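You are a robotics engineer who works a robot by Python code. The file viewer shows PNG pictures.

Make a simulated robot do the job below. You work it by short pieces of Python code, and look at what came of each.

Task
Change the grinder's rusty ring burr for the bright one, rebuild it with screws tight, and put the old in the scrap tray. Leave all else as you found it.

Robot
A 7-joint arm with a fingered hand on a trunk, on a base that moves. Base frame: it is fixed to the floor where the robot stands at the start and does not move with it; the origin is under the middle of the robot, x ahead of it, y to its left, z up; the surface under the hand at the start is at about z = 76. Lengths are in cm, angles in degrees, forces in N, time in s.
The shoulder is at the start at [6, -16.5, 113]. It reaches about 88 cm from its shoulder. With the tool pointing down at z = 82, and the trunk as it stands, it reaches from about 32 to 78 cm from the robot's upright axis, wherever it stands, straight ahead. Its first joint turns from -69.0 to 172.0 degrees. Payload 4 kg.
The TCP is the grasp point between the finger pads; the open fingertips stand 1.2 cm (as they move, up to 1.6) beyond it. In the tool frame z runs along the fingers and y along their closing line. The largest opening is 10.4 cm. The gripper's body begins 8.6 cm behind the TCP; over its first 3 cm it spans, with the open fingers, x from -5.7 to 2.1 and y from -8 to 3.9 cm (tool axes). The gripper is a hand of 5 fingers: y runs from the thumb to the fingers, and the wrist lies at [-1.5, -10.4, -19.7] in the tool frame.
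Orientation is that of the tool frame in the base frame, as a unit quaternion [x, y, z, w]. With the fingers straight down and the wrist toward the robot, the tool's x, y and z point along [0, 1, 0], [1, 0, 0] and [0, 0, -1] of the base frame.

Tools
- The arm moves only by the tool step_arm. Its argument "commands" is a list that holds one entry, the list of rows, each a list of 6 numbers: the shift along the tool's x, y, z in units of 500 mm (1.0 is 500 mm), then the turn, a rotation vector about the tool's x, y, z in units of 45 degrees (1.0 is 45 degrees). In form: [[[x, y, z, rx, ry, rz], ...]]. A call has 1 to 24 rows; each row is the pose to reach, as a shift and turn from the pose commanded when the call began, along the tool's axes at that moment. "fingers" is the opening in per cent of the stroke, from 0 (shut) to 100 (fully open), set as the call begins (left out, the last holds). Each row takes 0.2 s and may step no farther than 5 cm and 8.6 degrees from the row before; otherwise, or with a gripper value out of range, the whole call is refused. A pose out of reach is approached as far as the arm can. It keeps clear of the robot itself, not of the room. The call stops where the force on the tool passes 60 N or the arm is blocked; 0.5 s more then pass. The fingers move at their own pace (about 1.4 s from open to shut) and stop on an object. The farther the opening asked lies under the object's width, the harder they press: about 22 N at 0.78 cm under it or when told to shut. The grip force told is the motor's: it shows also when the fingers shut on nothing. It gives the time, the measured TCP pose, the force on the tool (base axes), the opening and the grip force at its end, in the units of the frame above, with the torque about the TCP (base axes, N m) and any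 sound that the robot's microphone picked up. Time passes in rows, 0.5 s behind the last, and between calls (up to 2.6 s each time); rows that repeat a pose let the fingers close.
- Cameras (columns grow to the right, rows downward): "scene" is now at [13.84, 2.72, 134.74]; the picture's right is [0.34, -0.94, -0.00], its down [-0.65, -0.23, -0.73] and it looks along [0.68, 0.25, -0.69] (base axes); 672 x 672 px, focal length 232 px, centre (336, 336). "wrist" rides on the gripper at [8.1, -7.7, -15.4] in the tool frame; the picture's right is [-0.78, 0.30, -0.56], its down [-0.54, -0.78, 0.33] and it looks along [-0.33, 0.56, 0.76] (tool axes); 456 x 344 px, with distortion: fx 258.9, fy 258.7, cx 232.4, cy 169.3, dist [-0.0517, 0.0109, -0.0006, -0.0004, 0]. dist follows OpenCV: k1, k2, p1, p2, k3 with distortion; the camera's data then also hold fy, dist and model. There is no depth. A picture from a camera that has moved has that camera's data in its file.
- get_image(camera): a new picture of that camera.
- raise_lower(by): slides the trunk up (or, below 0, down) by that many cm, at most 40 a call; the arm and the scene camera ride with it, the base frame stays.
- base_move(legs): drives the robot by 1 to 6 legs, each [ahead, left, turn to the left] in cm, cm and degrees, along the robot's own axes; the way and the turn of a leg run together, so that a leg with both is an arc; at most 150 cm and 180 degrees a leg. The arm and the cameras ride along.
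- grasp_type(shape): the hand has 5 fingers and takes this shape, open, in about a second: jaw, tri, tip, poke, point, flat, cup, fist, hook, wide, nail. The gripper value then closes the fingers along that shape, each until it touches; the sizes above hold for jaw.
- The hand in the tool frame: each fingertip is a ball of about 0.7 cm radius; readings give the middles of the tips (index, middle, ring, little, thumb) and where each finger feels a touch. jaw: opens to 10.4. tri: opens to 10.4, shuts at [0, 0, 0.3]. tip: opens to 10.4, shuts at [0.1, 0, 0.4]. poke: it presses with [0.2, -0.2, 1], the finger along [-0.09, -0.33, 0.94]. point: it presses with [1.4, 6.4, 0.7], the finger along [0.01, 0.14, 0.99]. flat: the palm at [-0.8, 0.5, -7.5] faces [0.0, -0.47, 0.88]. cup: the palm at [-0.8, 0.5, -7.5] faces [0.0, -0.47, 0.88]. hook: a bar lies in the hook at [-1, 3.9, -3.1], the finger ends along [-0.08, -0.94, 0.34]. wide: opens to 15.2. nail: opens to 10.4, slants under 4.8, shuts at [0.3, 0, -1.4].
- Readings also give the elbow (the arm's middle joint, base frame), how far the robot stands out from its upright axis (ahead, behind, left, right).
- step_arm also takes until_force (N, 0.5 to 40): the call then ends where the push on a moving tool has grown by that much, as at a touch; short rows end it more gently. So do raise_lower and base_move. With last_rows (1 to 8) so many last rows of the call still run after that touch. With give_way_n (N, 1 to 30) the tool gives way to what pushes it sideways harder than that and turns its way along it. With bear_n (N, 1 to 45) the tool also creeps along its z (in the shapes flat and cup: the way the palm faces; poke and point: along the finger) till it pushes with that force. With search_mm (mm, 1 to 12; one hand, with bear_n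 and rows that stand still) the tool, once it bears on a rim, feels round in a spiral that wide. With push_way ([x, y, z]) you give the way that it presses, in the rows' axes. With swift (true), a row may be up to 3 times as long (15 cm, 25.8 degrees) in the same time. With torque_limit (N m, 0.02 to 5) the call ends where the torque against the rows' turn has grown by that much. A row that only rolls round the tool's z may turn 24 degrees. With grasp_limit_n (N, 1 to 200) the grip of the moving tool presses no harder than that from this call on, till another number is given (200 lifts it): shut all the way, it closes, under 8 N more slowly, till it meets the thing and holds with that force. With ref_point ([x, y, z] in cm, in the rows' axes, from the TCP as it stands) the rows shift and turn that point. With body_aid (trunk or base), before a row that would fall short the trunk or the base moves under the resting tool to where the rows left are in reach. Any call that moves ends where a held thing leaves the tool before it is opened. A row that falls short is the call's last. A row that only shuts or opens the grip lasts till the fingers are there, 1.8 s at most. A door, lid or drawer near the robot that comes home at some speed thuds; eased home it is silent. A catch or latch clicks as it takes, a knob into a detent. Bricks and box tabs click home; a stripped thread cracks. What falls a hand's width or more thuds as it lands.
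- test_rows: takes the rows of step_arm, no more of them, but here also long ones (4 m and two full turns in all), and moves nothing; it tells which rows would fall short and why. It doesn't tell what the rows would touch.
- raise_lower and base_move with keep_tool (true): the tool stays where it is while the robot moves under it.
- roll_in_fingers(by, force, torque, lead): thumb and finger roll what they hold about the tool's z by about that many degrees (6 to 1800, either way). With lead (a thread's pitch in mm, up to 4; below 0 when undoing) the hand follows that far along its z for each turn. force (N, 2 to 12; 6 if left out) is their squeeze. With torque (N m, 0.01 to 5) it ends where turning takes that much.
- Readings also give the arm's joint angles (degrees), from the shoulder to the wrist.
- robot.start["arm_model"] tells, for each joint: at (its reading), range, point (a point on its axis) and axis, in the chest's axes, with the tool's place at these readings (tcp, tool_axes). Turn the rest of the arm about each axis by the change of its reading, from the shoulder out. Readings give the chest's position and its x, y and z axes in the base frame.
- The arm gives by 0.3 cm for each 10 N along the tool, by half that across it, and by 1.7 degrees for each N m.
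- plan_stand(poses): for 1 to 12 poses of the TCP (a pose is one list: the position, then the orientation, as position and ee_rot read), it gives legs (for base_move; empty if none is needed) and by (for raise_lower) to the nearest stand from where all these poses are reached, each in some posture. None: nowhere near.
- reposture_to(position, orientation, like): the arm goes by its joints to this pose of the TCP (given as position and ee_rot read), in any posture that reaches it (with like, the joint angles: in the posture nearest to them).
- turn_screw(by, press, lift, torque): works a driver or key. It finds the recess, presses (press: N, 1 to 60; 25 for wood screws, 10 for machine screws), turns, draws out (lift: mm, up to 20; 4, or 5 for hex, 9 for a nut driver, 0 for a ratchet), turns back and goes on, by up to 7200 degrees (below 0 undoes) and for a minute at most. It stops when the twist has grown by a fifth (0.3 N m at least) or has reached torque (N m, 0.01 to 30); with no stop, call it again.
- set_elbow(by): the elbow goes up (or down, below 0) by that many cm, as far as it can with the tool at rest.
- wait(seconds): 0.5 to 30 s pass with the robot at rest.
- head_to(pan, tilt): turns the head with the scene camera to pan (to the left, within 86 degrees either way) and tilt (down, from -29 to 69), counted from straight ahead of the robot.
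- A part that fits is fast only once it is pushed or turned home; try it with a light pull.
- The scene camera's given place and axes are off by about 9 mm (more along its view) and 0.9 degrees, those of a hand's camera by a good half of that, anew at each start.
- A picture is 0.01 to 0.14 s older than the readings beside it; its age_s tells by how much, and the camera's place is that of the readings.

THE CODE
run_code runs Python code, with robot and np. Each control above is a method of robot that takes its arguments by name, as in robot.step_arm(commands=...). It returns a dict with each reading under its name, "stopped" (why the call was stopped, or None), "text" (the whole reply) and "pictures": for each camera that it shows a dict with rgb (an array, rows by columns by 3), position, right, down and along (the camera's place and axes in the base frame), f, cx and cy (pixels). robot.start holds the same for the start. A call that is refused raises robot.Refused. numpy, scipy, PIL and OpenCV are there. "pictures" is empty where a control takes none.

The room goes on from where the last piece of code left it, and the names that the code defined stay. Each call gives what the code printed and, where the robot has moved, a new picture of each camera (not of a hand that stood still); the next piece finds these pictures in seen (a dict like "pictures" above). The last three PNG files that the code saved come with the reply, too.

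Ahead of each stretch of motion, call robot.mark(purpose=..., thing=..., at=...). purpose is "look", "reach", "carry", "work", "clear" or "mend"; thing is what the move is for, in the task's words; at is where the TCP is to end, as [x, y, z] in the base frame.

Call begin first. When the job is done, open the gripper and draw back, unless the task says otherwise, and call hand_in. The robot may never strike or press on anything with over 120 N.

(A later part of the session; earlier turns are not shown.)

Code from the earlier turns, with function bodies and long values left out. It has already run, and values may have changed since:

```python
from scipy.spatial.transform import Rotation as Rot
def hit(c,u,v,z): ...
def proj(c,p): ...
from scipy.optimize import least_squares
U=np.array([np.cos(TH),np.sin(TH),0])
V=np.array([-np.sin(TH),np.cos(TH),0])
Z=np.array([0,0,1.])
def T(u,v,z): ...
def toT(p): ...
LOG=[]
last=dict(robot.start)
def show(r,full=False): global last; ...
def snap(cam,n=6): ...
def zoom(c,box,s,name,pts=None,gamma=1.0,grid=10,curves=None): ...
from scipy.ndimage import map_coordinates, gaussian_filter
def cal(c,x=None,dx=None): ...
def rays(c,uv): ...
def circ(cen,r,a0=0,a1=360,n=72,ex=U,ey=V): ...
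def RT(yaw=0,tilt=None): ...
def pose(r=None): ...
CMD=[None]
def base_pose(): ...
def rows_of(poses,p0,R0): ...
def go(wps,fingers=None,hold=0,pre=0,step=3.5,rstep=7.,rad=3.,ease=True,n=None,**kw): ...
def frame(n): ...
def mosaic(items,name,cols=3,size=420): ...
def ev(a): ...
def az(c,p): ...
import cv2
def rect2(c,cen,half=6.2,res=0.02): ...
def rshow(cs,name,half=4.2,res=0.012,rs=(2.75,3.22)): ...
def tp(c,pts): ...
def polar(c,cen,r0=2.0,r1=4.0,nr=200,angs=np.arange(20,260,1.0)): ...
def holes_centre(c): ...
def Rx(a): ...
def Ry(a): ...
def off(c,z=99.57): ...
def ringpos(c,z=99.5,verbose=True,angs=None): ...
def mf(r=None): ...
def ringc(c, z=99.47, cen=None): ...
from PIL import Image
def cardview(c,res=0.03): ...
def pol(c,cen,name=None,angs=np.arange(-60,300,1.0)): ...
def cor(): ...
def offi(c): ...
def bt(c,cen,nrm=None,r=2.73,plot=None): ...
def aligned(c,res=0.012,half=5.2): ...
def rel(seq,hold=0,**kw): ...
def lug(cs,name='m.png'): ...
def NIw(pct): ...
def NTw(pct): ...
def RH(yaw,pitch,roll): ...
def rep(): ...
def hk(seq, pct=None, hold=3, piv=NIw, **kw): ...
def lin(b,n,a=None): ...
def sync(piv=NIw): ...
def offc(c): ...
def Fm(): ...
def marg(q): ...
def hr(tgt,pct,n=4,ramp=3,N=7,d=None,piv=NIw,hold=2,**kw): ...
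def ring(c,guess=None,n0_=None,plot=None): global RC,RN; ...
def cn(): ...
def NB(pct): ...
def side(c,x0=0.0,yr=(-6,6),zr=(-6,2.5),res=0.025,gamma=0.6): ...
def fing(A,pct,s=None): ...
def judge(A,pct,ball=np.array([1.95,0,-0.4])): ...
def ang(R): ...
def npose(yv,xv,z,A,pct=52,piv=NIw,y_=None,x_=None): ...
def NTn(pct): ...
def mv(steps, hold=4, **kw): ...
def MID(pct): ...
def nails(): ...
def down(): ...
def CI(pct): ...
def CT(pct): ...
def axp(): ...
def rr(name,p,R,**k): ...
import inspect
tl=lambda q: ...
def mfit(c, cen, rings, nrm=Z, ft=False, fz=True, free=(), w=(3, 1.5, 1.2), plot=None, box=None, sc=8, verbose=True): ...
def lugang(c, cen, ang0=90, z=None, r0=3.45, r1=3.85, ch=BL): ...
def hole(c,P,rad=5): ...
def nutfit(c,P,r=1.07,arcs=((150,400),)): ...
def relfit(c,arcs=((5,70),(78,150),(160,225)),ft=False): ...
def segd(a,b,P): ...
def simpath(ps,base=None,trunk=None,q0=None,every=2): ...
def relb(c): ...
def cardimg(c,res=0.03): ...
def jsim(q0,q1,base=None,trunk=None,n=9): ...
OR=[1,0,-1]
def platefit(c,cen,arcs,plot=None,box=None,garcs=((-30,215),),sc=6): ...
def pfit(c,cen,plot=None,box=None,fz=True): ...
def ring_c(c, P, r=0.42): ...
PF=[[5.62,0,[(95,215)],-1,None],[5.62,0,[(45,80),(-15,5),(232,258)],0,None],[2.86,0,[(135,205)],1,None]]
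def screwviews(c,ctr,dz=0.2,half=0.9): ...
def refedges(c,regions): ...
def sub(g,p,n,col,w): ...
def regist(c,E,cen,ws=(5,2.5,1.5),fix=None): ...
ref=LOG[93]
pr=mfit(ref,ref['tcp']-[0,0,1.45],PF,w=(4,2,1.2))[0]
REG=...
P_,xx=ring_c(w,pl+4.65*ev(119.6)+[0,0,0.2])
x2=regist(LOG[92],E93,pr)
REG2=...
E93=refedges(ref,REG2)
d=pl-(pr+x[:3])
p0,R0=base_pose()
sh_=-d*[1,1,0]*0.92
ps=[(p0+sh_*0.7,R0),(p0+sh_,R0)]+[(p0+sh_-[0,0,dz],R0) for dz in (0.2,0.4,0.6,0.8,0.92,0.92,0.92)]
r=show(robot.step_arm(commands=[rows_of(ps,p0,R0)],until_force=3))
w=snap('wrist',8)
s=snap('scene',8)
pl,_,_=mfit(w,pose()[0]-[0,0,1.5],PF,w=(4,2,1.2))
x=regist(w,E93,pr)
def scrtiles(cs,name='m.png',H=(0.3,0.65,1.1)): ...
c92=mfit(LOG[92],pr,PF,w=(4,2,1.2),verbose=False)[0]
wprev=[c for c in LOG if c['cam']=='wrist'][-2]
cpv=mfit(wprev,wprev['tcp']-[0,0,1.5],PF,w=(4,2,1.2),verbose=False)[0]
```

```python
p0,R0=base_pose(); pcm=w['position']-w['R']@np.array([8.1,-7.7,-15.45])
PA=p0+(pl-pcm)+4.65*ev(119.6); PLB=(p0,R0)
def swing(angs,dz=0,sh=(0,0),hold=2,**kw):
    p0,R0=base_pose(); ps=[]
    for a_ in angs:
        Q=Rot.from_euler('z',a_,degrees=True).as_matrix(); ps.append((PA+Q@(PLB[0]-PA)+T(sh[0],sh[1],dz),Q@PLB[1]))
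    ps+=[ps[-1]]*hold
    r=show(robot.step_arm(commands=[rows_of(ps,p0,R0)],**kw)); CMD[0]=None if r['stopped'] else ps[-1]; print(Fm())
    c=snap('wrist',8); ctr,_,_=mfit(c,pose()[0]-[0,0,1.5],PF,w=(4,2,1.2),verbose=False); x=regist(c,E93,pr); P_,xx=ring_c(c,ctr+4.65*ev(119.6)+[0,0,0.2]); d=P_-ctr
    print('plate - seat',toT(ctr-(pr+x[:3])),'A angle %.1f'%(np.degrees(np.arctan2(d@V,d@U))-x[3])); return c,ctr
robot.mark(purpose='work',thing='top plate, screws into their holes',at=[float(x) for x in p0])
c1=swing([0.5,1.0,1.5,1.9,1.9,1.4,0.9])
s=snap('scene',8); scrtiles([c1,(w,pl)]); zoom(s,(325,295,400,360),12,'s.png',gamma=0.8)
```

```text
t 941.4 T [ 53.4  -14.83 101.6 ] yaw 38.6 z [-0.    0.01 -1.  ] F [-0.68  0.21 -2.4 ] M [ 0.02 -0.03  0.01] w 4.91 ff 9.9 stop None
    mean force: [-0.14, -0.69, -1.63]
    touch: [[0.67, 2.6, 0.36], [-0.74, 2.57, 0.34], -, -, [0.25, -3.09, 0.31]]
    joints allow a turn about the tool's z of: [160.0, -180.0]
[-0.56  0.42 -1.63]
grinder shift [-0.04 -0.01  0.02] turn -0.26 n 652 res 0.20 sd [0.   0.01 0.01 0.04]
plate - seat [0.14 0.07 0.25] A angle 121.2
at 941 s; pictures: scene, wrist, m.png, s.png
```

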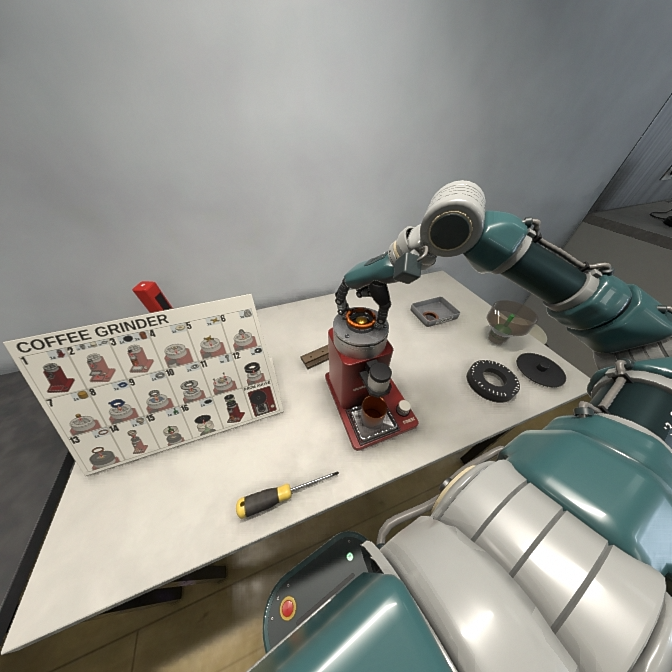

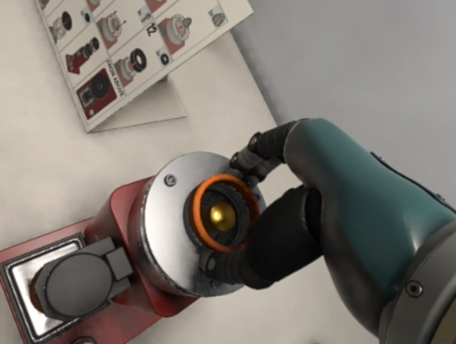

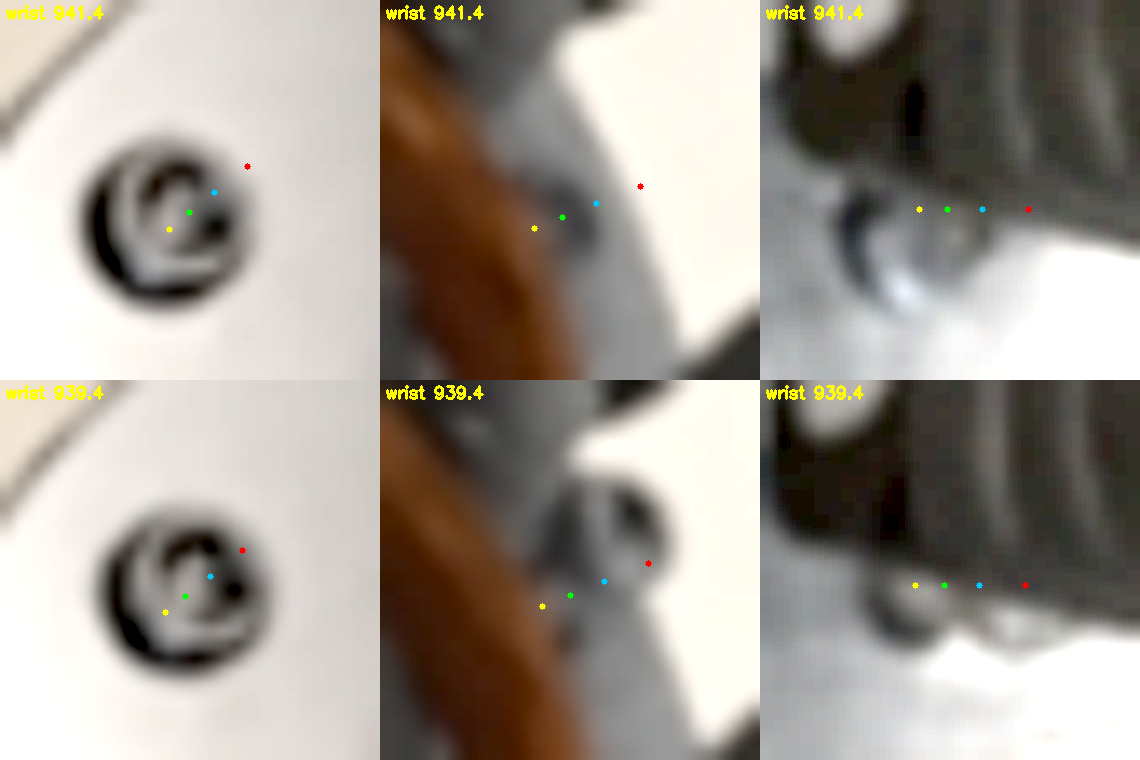

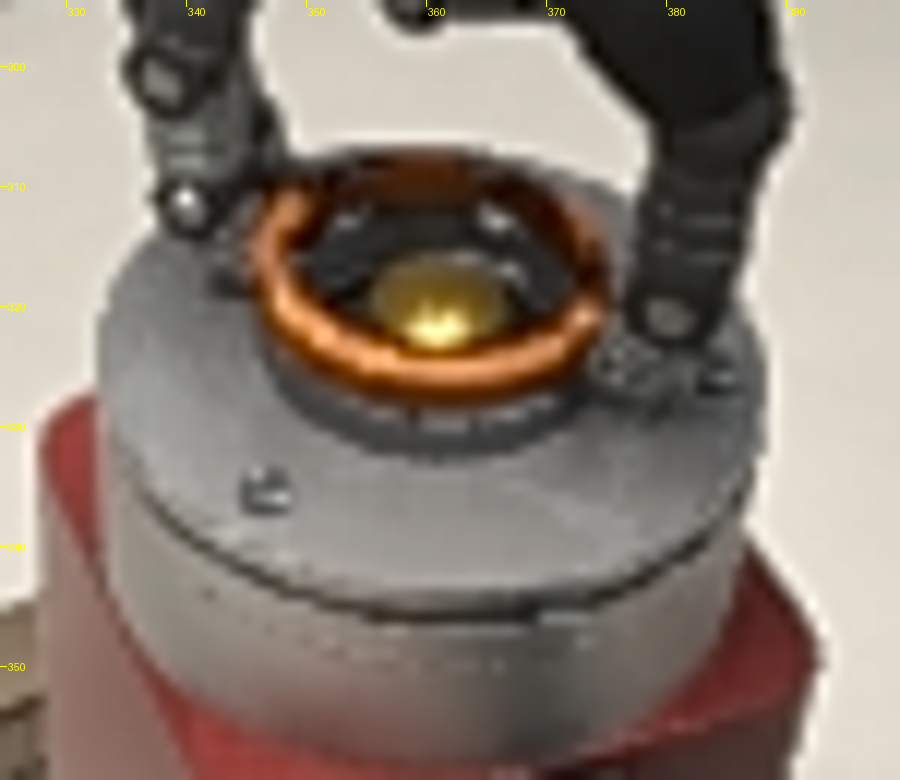

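```python
p0,R0=base_pose(); ps=[]
for a_,dz in ((0.5,0),(0.2,-0.05),(0.2,-0.15),(0.2,-0.25),(0.2,-0.35),(0.2,-0.45),(0.2,-0.55),(0.2,-0.55)):
    Q=Rot.from_euler('z',a_,degrees=True).as_matrix(); ps.append((PA+Q@(PLB[0]-PA)+[0,0,dz],Q@PLB[1]))
r=show(robot.step_arm(commands=[rows_of(ps,p0,R0)],until_force=5)); CMD[0]=None if r['stopped'] else ps[-1]; print(Fm())
w=snap('wrist',8); s=snap('scene',8); pl,npl,_=mfit(w,pose()[0]-[0,0,1.5],PF,w=(4,2,1.2)); x=regist(w,E93,pr); P_,xx=ring_c(w,pl+4.65*ev(119.6)+[0,0,0.4]); d=P_-pl
print('plate - seat',toT(pl-(pr+x[:3])),'A angle %.1f'%(np.degrees(np.arctan2(d@V,d@U))-x[3]))
scrtiles([(w,pl),(LOG[93],pr)]); zoom(s,(325,295,400,360),12,'s.png',gamma=0.8)
```

```text
t 943.6 T [ 53.4  -14.83 101.42] yaw 37.6 z [ 0.01  0.01 -1.  ] F [ 1.48 -0.37  2.  ] M [-0.05  0.02  0.03] w 4.15 ff 9.8 stop stopped in row 8: the force on the tool changed by as much as was asked; the commanded pose now lies on the row's line, as far along as the tool got
    touch: [[0.93, 2.52, 0.39], [-0.49, 2.41, 1.01], -, -, [-0.25, -3.14, 0.36]]
    joints allow a turn about the tool's z of: [160.0, -180.0]
    stopped in row 8: the force on the tool changed by as much as was asked; the commanded pose now lies on the row's line, as far along as the tool got
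[-0.37 -1.48  2.  ]
centre [ 53.11 -14.8   99.88] tilt [-0. -0.] rings [(5.62, 0.0), (5.62, 0.0), (2.86, 0.0)] n [40, 23, 23] res 0.11
grinder shift [-0.03  0.08  0.05] turn -0.07 n 665 res 0.19 sd [0.   0.   0.01 0.03]
plate - seat [-0.02  0.02  0.03] A angle 119.2
at 944 s; pictures: scene, wrist, m.png, s.png
```

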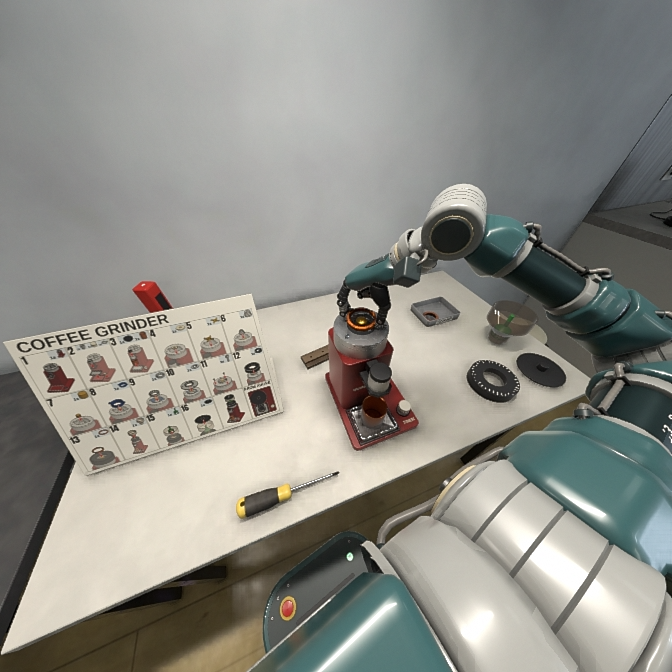

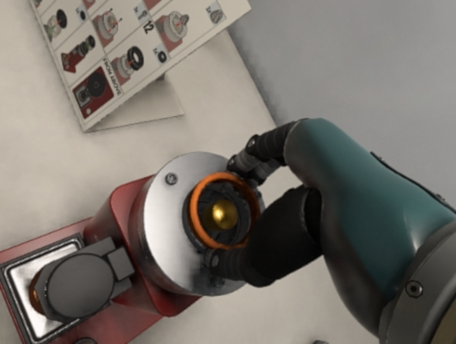

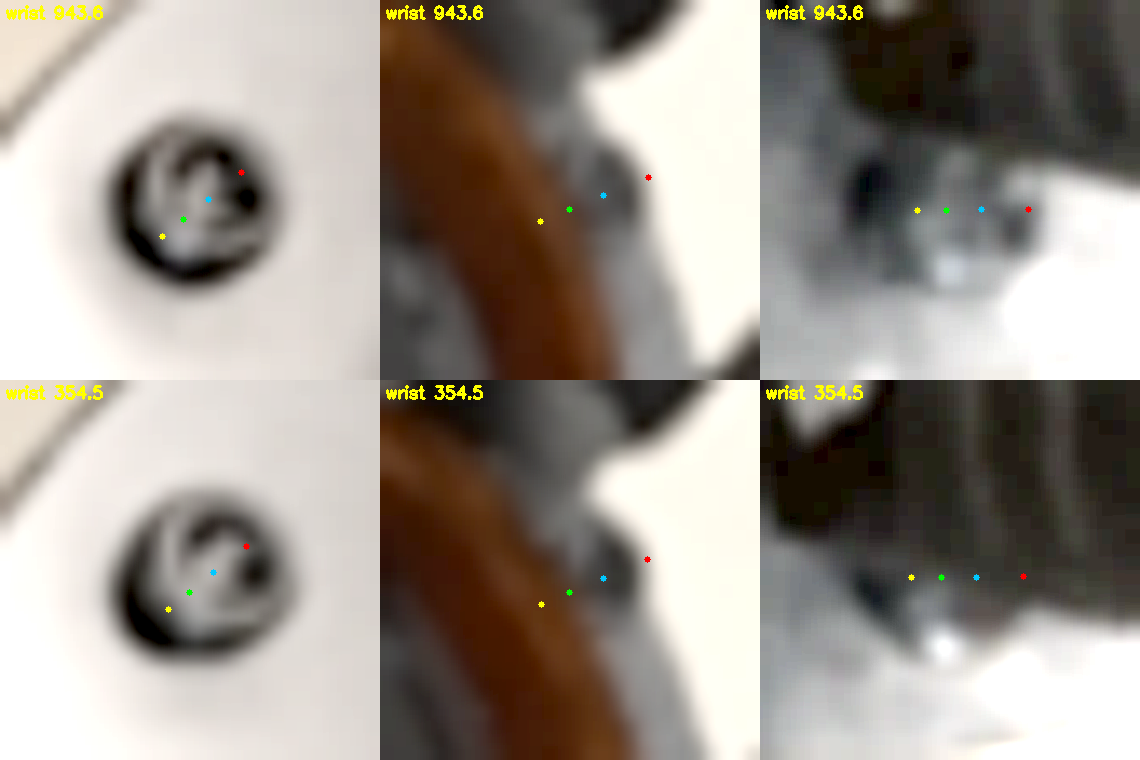

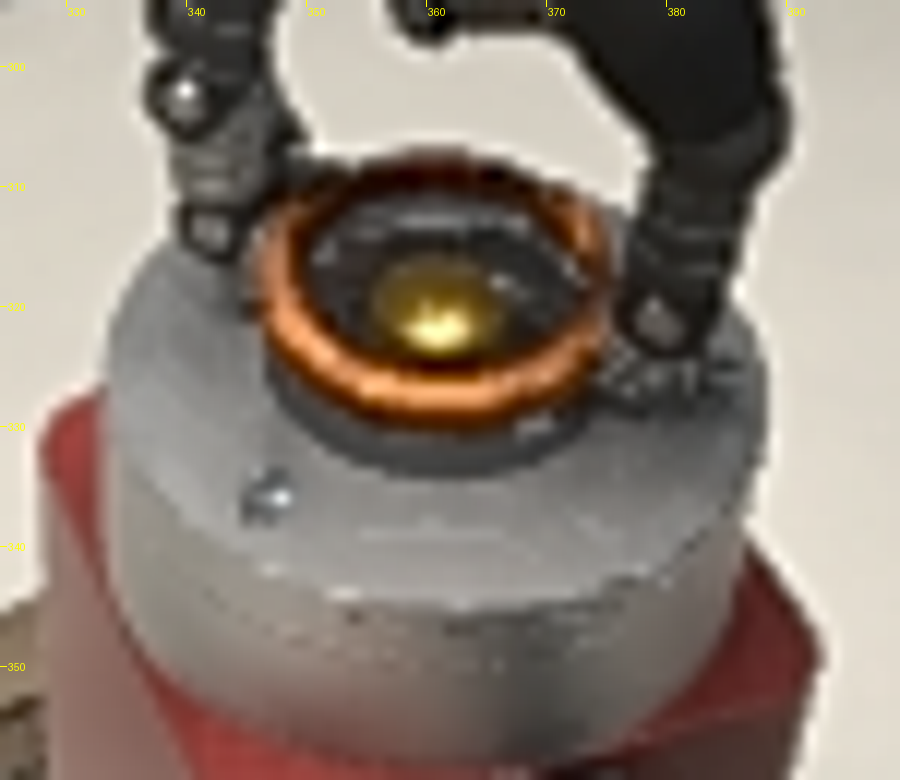

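```python
p,R=pose(); CMD[0]=None
robot.mark(purpose='clear',thing='top plate',at=[float(x) for x in p+[0,0,1.0]])
r=go([(p+[0,0,0.9],R)],n=3,pre=3,ease=False,hold=1,fingers=62); print(Fm(),last['fingertips'])
w=snap('wrist',8); s=snap('scene',8)
def gfit(c,plot=None):
    pl,_,_=mfit(c,T(53.15,-14.88,99.82),PF,w=(4,2,1.2),verbose=False)
    GK=[[2.93,0,[(-60,60)],-1,OR],[2.93,0,[(125,195)],-1,None],[2.44,0,[(120,250)],1,OR],[2.48,0,[(-50,80)],1,None]]
    g_,n_,_=mfit(c,pl+[0,0,2.08],GK,w=(5,2.5,1.5),ft=True,verbose=False)
    g0,_,_=mfit(c,np.r_[g_[:2],pl[2]+2.08],GK,w=(2.5,1.5),ft=False,fz=False,verbose=False,plot=plot,box=(150,150,280,290),sc=7)
    print('plate',toT(pl),'gasket - plate',toT(g_-pl),'tilt',np.degrees(toT(n_*100)[:2]/100).round(1),'level fit',toT(g0-pl)); return pl,g0
gfit(LOG[92]); pl,g0=gfit(w,'w.png')
scrtiles([(w,pl)]); zoom(s,(325,295,400,360),12,'s.png',gamma=0.8)
```

```text
t 946.0 T [ 53.37 -14.98 102.16] yaw 37.5 z [ 0.    0.01 -1.  ] F [-0.9   0.43  0.4 ] M [-0.04 -0.04 -0.02] w 6.53 ff 0.0 stop None
    joints allow a turn about the tool's z of: [160.0, -180.0]
[0.43 0.9  0.4 ] [[0.86, 4.02, 0.35], [-0.88, 4.03, 0.36], [-2.37, -0.66, -5.57], [-3.58, -0.77, -6.2], [0.06, -4.13, 0.31]]
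plate [ 53.19 -14.94  99.81] gasket - plate [ 0.1  -0.01  1.97] tilt [0.6 0.2] level fit [0.04 0.   2.08]
plate [ 53.17 -14.78  99.93] gasket - plate [0.74 0.34 1.45] tilt [0.7 8.2] level fit [0.68 0.26 2.08]
at 946 s; pictures: scene, wrist, w.png, m.png, s.png
```

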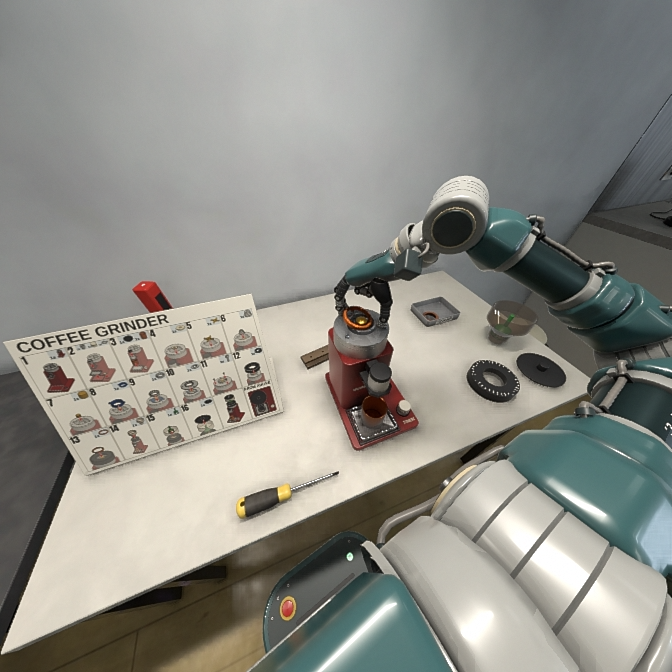

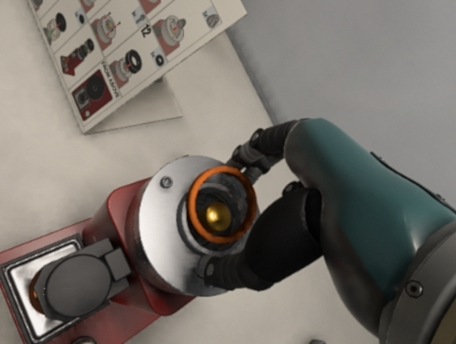

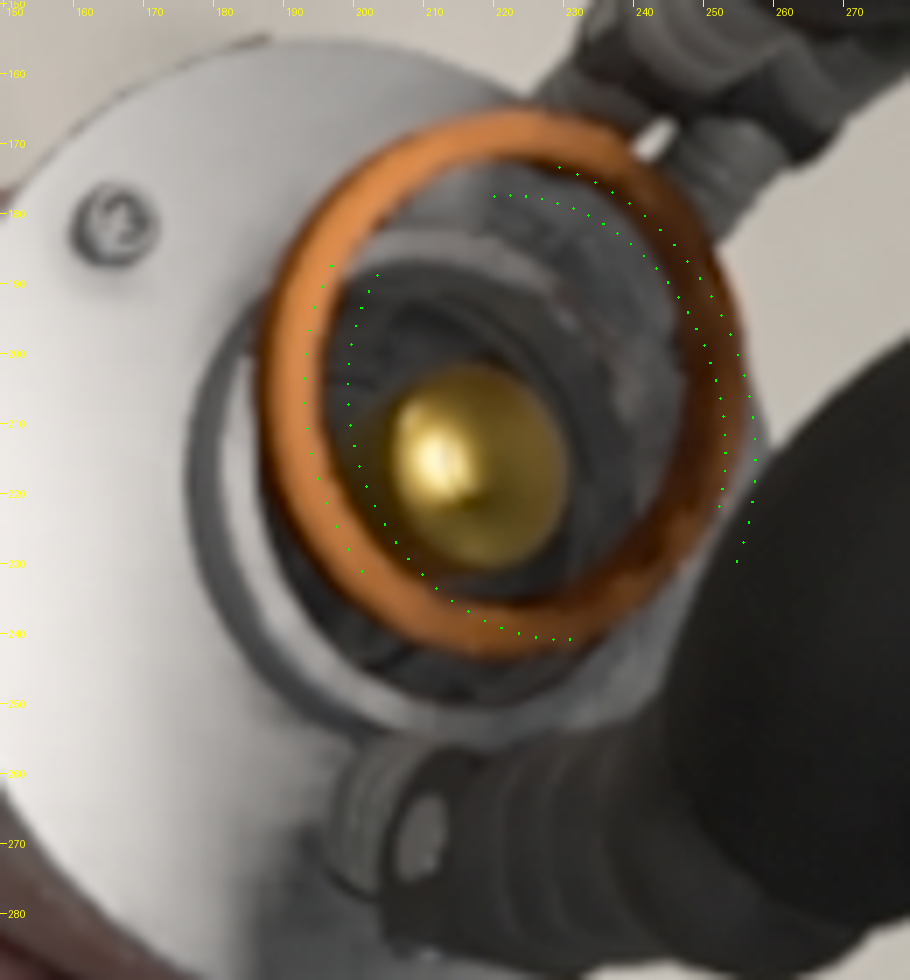

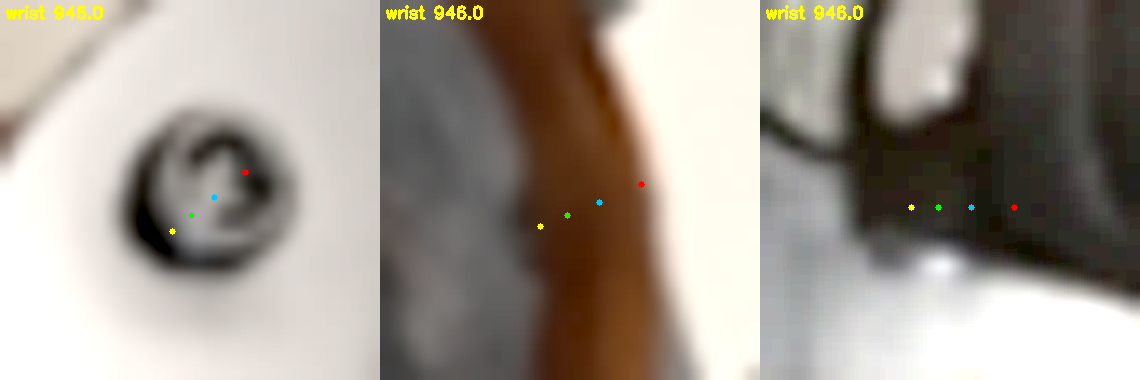

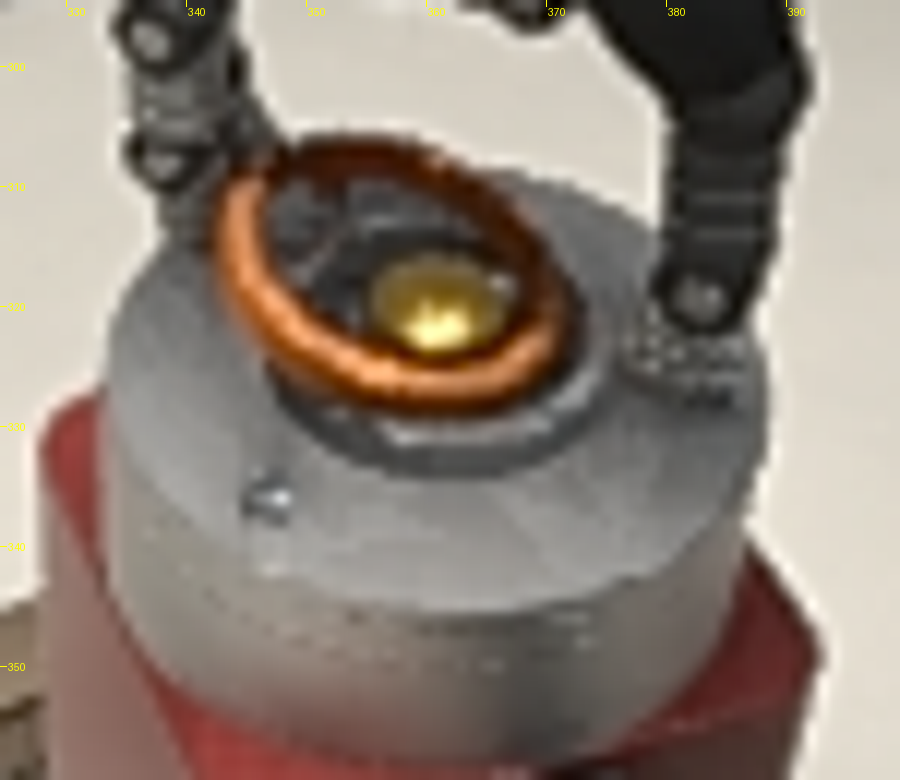

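```python
def torusfit(cs,cen,nrm,plot=None,Rm=2.68,rt=0.31):
    # fit the gasket's silhouette (orange against the rest) in several pictures
    from scipy.ndimage import distance_transform_edt as edt
    obs=[]
    for c in cs:
        cc=cal(c); uv=proj(cc,cen); h_=60 if c['cam']=='wrist' else 28; x0,y0=int(uv[0])-h_,int(uv[1])-h_
        A=cv2.resize(c['rgb'][y0:y0+2*h_,x0:x0+2*h_].astype(np.float32),None,fx=4,fy=4,interpolation=cv2.INTER_CUBIC)
        m=((A[...,0]-A[...,2])/(A[...,0]+12)>0.42)&((A[...,0]-A[...,1])/(A[...,0]+8)>0.27)
        n_,lab=cv2.connectedComponents(m.astype(np.uint8)); sc=[(lab==k).sum()*np.exp(-((np.array(np.nonzero(lab==k)).mean(1)-4*h_)**2).sum()/(2*(2*h_)**2)) for k in range(1,n_)]; m=lab==1+int(np.argmax(sc))
        e=m&~cv2.erode(m.astype(np.uint8),np.ones((3,3))).astype(bool); yy,xx=np.nonzero(e); q=np.c_[(xx+.5)/4-.5+x0,(yy+.5)/4-.5+y0][::3]
        obs.append((cc,rays(cc,q),q,c))
    ex,ey=frame(nrm)
    def un(x): n=nrm+ex*x[3]+ey*x[4]; return cen+x[:3],n/np.linalg.norm(n)
    def f(x):
        ce,n=un(x); a,b=frame(n); P=circ(ce,Rm,0,360,180,a,b); out=[]
        for cc,D,q,c in obs:
            W=P-cc['position']; d=np.sqrt(((W**2).sum(1)[None]-(D@W.T)**2).clip(0)).min(1); out.append(d-rt-x[5])
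        return np.concatenate(out+[[x[5]*3]])
    s_=least_squares(f,np.zeros(6),loss='cauchy',f_scale=.05); ce,n=un(s_.x)
    print('gasket',toT(ce),'normal tilt',np.degrees(np.arcsin(toT(n*100)[:2]/100)).round(1),'tube %.2f'%(rt+s_.x[5]),'res %.3f'%np.median(abs(s_.fun)))
    if plot:
        a,b=frame(n); mosaic([(c,*proj(cc,ce),55 if c['cam']=='wrist' else 25,None,[q,proj(cc,circ(ce,Rm,0,360,60,a,b))]) for cc,D,q,c in obs],plot,cols=len(obs),size=640)
    return ce,n
g92,_=torusfit([LOG[92]],c92+[0,0,1.8],Z); print('  seated: gasket - plate',toT(g92-c92))
g92,_=torusfit([LOG[92],LOG[91]],c92+[0,0,1.8],Z); print('  seated: gasket - plate',toT(g92-c92))
n0=Z-0.2*ev(37); g,ng=torusfit([w],pl+[0,0,2.1]+1.0*ev(50),n0/np.linalg.norm(n0)); g,ng=torusfit([w,s],g,ng,'m.png'); print('gasket - plate',toT(g-pl))
p,R=pose(); t=np.array(last['fingertips']); print([toT(p+R@t[i]-pl) for i in (0,1,4)])
```

```text
gasket [ 53.19 -14.93 101.6 ] normal tilt [0. 0.] tube 0.00 res 0.000
  seated: gasket - plate [0.   0.01 1.8 ]
gasket [ 53.21 -14.89 101.6 ] normal tilt [0. 0.] tube 0.00 res 0.000
  seated: gasket - plate [0.02 0.05 1.8 ]
gasket [ 53.83 -14.01 102.04] normal tilt [-10.3  -8.5] tube 0.00 res 0.000
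gasket [ 54.08 -13.89 102.28] normal tilt [-31.4 -39.9] tube 0.00 res 0.000
gasket - plate [0.91 0.89 2.35]
[array([2.86, 2.93, 1.91]), array([3.93, 1.55, 1.9 ]), array([-3.12, -2.67,  1.9 ])]
at 946 s; pictures: m.png
```

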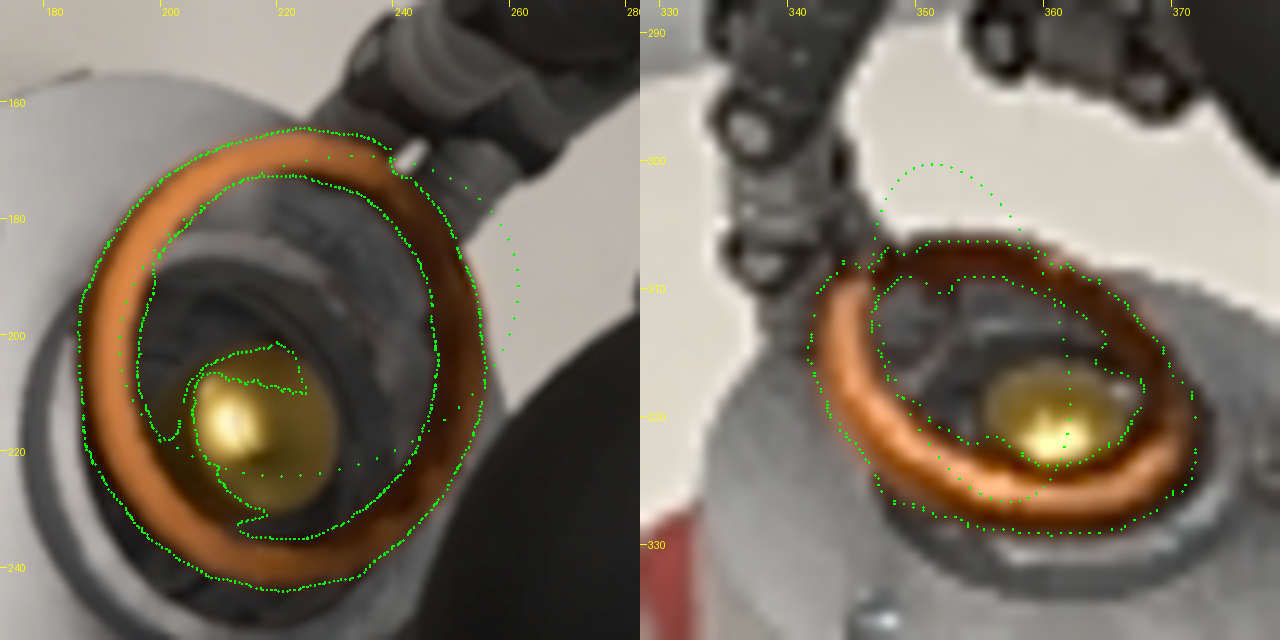

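```python
src=inspect.getsource(torusfit).replace("obs.append((cc,rays(cc,q),q,c))","D=rays(cc,q); obs.append((cc,D/np.linalg.norm(D,axis=1)[:,None],q,c))").replace(">0.27)",">0.3)")
exec(src)
g92,_=torusfit([LOG[92]],c92+[0,0,1.8],Z); print('  seated: gasket - plate',toT(g92-c92))
g92,_=torusfit([LOG[92],LOG[91]],c92+[0,0,1.8],Z); print('  seated: gasket - plate',toT(g92-c92))
n0=Z-0.2*ev(37); g,ng=torusfit([w],pl+[0,0,2.1]+1.0*ev(50),n0/np.linalg.norm(n0)); print('gasket - plate',toT(g-pl)); g,ng=torusfit([w,s],g,ng,'m.png'); print('gasket - plate',toT(g-pl))
```

```text
gasket [ 53.51 -14.98 101.14] normal tilt [ 0.1 -1. ] tube 0.37 res 0.045
  seated: gasket - plate [ 0.32 -0.04  1.34]
gasket [ 53.68 -15.   100.85] normal tilt [-1.4 -0.8] tube 0.38 res 0.062
  seated: gasket - plate [ 0.49 -0.07  1.04]
gasket [ 53.69 -14.07 102.  ] normal tilt [ -8.  -12.9] tube 0.33 res 0.027
gasket - plate [0.53 0.71 2.07]
gasket [ 53.72 -14.07 101.96] normal tilt [ -8.2 -13.3] tube 0.33 res 0.041
gasket - plate [0.55 0.71 2.03]
at 946 s; pictures: m.png
```

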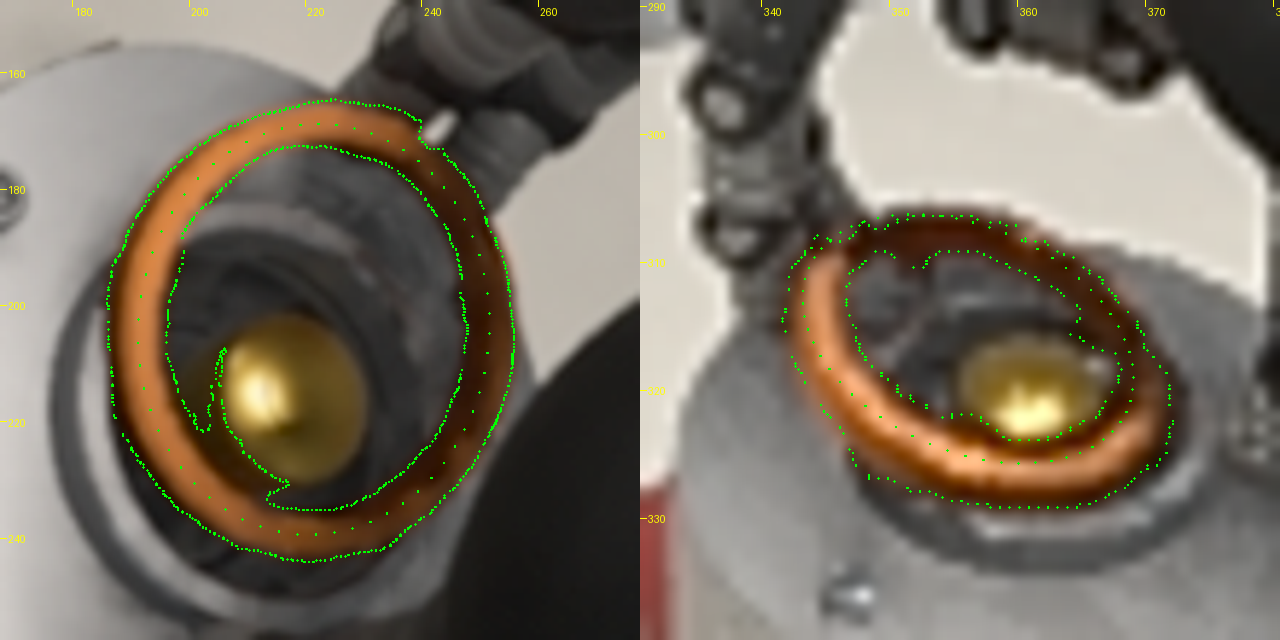

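```python
p0,R0=base_pose()
robot.mark(purpose='mend',thing='gasket, back to the middle of the plate',at=[float(x) for x in p0-[0,0,0.1]])
r=go([(p0-[0,0,0.8],R0)],n=4,ease=False,hold=1,until_force=3); print(Fm())
w=snap('wrist',8); s=snap('scene',8); pl,_,_=mfit(w,T(53.15,-14.88,99.82),PF,w=(4,2,1.2))
g,ng=torusfit([w],pl+[0,0,1.7]+0.9*ev(55),Z,'m.png',Rm=2.62); print('gasket - plate',toT(g-pl))
p,R=pose(); t=np.array(last['fingertips']); print([toT(p+R@t[i]-pl) for i in (0,1,4)])
zoom(s,(325,295,400,360),12,'s.png',gamma=0.8)
```

```text
t 947.3 T [ 53.31 -15.05 101.45] yaw 37.5 z [ 0.01  0.   -1.  ] F [ 0.44  0.23 -0.1 ] M [-0.   -0.03 -0.02] w 6.53 ff 0.0 stop None
    joints allow a turn about the tool's z of: [160.0, -180.0]
[ 0.23 -0.44 -0.1 ]
centre [ 53.15 -14.92  99.89] tilt [-0.  0.] rings [(5.62, 0.0), (5.62, 0.0), (2.86, 0.0)] n [40, 24, 23] res 0.10
gasket [ 53.35 -14.22 102.01] normal tilt [-0.7 -3.8] tube 0.33 res 0.046
gasket - plate [0.19 0.7  2.12]
[array([2.83, 3.  , 1.23]), array([3.89, 1.63, 1.22]), array([-3.15, -2.59,  1.22])]
at 947 s; pictures: scene, wrist, m.png, s.png
```

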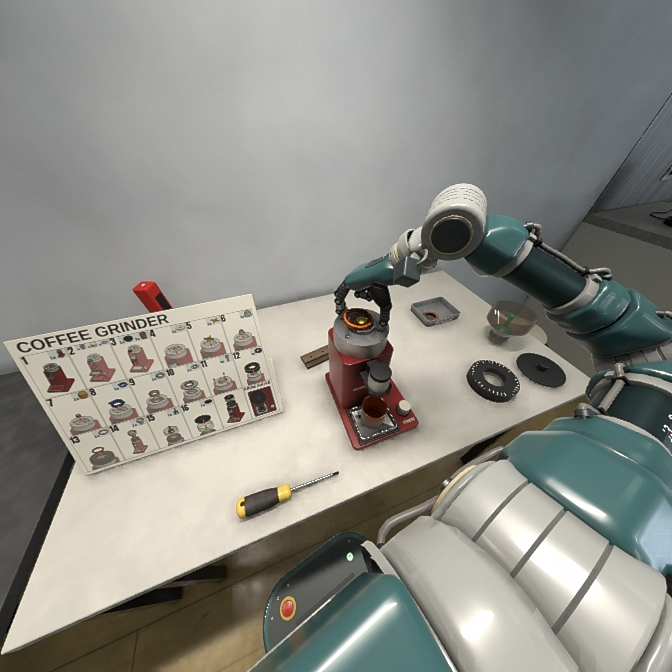

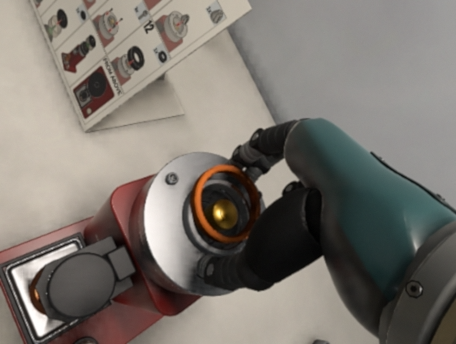

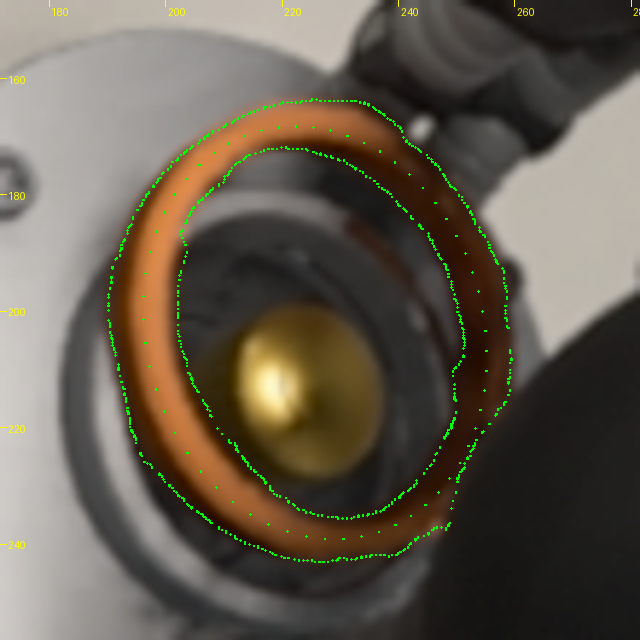

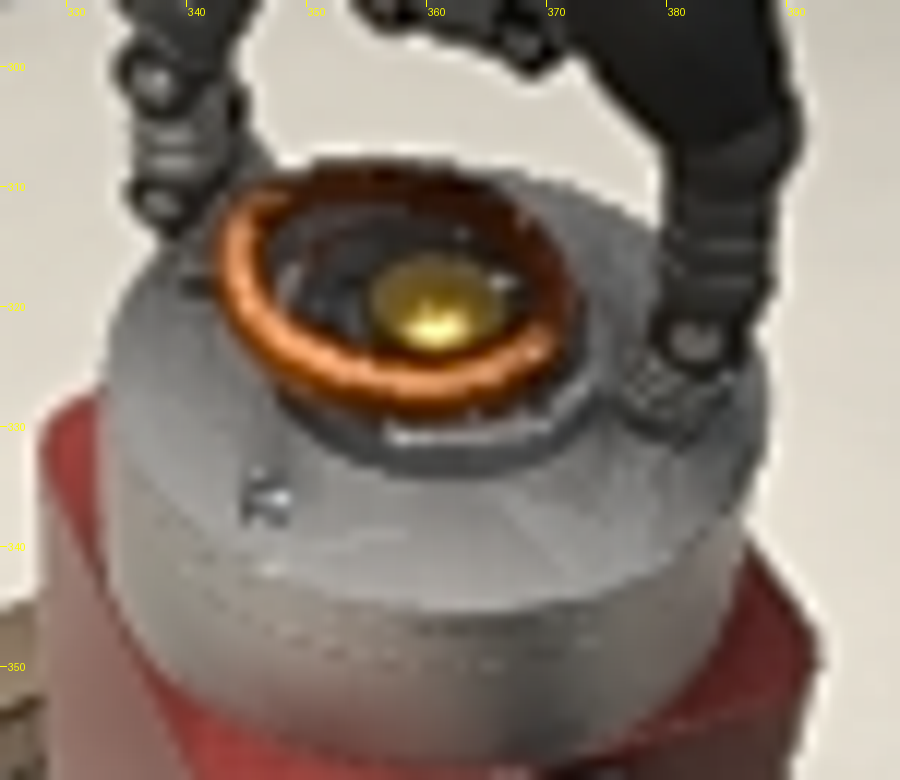

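```python
p0,R0=base_pose(); pcm=w['position']-w['R']@np.array([8.1,-7.7,-15.45]); Rm=w['R']
bin_=Rm.T@(pl-pcm)+[-0.05,-0.15,0]; print('boss in tool',bin_.round(2))
ax_=p0+R0@bin_; R1=RT(53); p1=np.r_[(ax_-R1@[0,0.04,0])[:2],p0[2]+0.68]
r=go([(p1,R1)],pre=2,n=4,fingers=75); print(last['fingertips'])
w=snap('wrist',6); pl,_,_=mfit(w,T(53.15,-14.88,99.82),[[5.62,0,[(100,225)],-1,None],[5.62,0,[(70,95),(250,275)],0,None],[2.86,0,[(160,225)],1,None]],w=(4,2,1.2))
g,ng=torusfit([w],pl+[0,0,1.7]+0.8*ev(58),Z,'m.png',Rm=2.62); print('gasket - plate',toT(g-pl))
p,R=pose(); t=np.array(last['fingertips']); print([toT(p+R@t[i]-pl) for i in (0,1,4)])
```

```text
boss in tool [ 0.12 -0.29  1.5 ]
t 949.4 T [ 52.88 -14.99 101.93] yaw 53.0 z [-0.   -0.01 -1.  ] F [0.04 0.31 1.1 ] M [-0.02 -0.    0.  ] w 7.8 ff 0.0 stop None
    joints allow a turn about the tool's z of: [180.0, -170.0]
[[0.9, 4.51, 0.4], [-0.89, 4.56, 0.43], [-2.37, -0.66, -5.57], [-3.58, -0.77, -6.2], [-0.01, -4.73, 0.34]]
centre [ 53.22 -14.73  99.88] tilt [-0. -0.] rings [(5.62, 0.0), (5.62, 0.0), (2.86, 0.0)] n [40, 8, 21] res 0.09
gasket [ 53.61 -14.1  101.65] normal tilt [ 0.4 -3.1] tube 0.35 res 0.043
gasket - plate [0.39 0.63 1.77]
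[array([1.65, 3.89, 1.62]), array([3.11, 2.85, 1.59]), array([-3.18, -4.04,  1.74])]
at 949 s; pictures: scene, wrist, m.png
```

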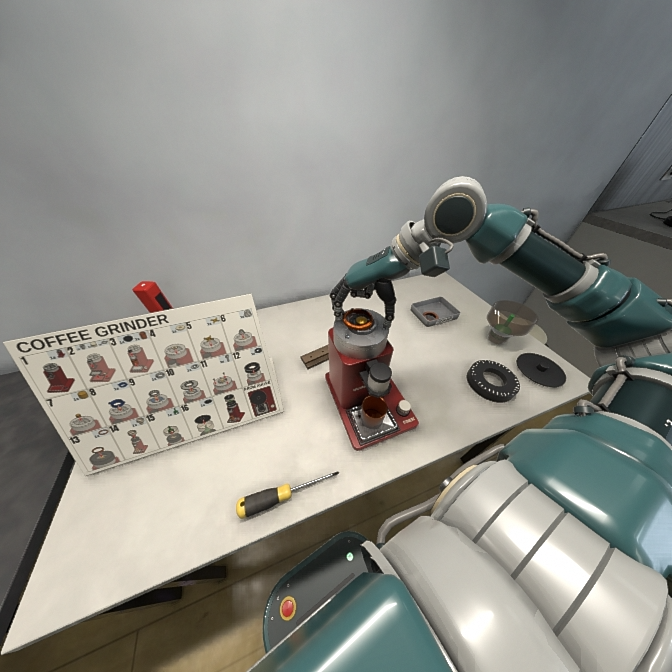

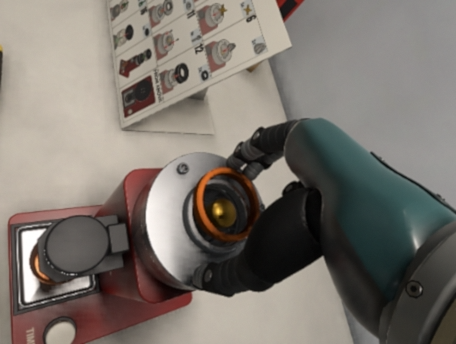

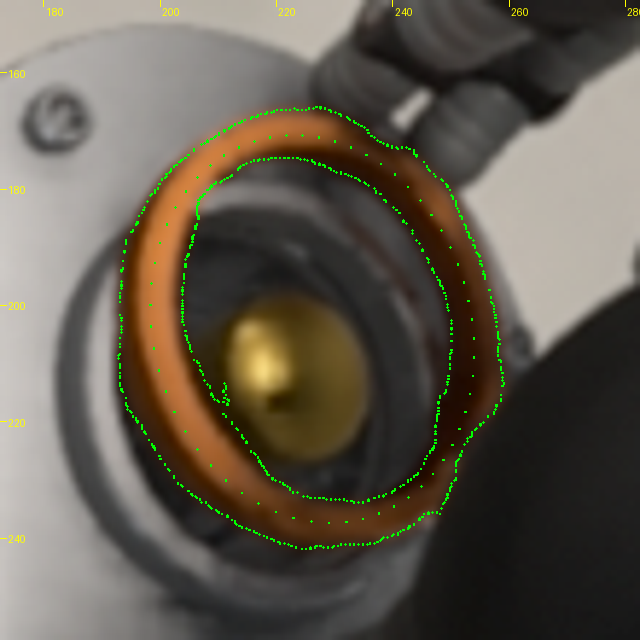

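```python
p0,R0=base_pose(); pcm=w['position']-w['R']@np.array([8.1,-7.7,-15.45]); Rm=w['R']
bin_=Rm.T@(pl-pcm)+[-0.05,-0.15,0]; print('boss in tool',bin_.round(2))
p1=p0+R0@np.array([bin_[0],bin_[1]+0.0,0])+[0,0,0.22]
r=go([(p1,R0)],n=1,ease=False,hold=1)
r=go([],hold=7,fingers=52,grasp_limit_n=3); print(Fm(),last['fingertips'])
PF2=[[5.62,0,[(100,225)],-1,None],[5.62,0,[(70,95),(250,275)],0,None],[2.86,0,[(160,215)],1,None]]
w=snap('wrist',8); s=snap('scene',8); pl,_,_=mfit(w,T(53.15,-14.88,99.82),PF2,w=(4,2,1.2))
g,ng=torusfit([w],pl+[0,0,1.7]+0.1*ev(58),Z,'m.png',Rm=2.62); print('gasket - plate',toT(g-pl))
g92,_=torusfit([LOG[92]],c92+[0,0,1.8],Z,Rm=2.62); print('  seated: gasket - plate',toT(g92-c92))
zoom(s,(325,295,400,360),12,'s.png',gamma=0.8)
```

```text
boss in tool [-0.02  0.13  2.14]
t 949.8 T [ 53.13 -14.88 102.21] yaw 53.0 z [-0.01 -0.   -1.  ] F [-0.2   0.76 -0.1 ] M [ 0.02  0.01 -0.01] w 7.8 ff 0.1 stop None
    joints allow a turn about the tool's z of: [180.0, -170.0]
t 952.0 T [ 53.13 -14.89 102.2 ] yaw 53.0 z [-0.01 -0.   -1.  ] F [ 0.   -0.22 -1.  ] M [-0.01  0.    0.  ] w 5.48 ff 0.0 stop None
    mean force: [-0.13, -0.09, -0.07]
    touch: [[0.59, 2.8, 0.4], [-0.9, 2.83, 0.33], -, -, [-0.11, -2.76, 0.27]]
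    joints allow a turn about the tool's z of: [180.0, -170.0]
[-0.03  0.16 -0.07] [[0.85, 3.44, 0.37], [-0.85, 3.33, 0.46], [-2.37, -0.66, -5.57], [-3.58, -0.77, -6.2], [0.05, -3.5, 0.3]]
centre [ 53.18 -14.8   99.89] tilt [-0.  0.] rings [(5.62, 0.0), (5.62, 0.0), (2.86, 0.0)] n [39, 16, 18] res 0.10
gasket [ 52.88 -14.84 102.03] normal tilt [ 2.6 -1. ] tube 0.34 res 0.027
gasket - plate [-0.3  -0.04  2.14]
gasket [ 53.24 -14.93 101.56] normal tilt [ 0.1 -1. ] tube 0.36 res 0.044
  seated: gasket - plate [0.05 0.01 1.76]
at 952 s; pictures: scene, wrist, m.png, s.png
```

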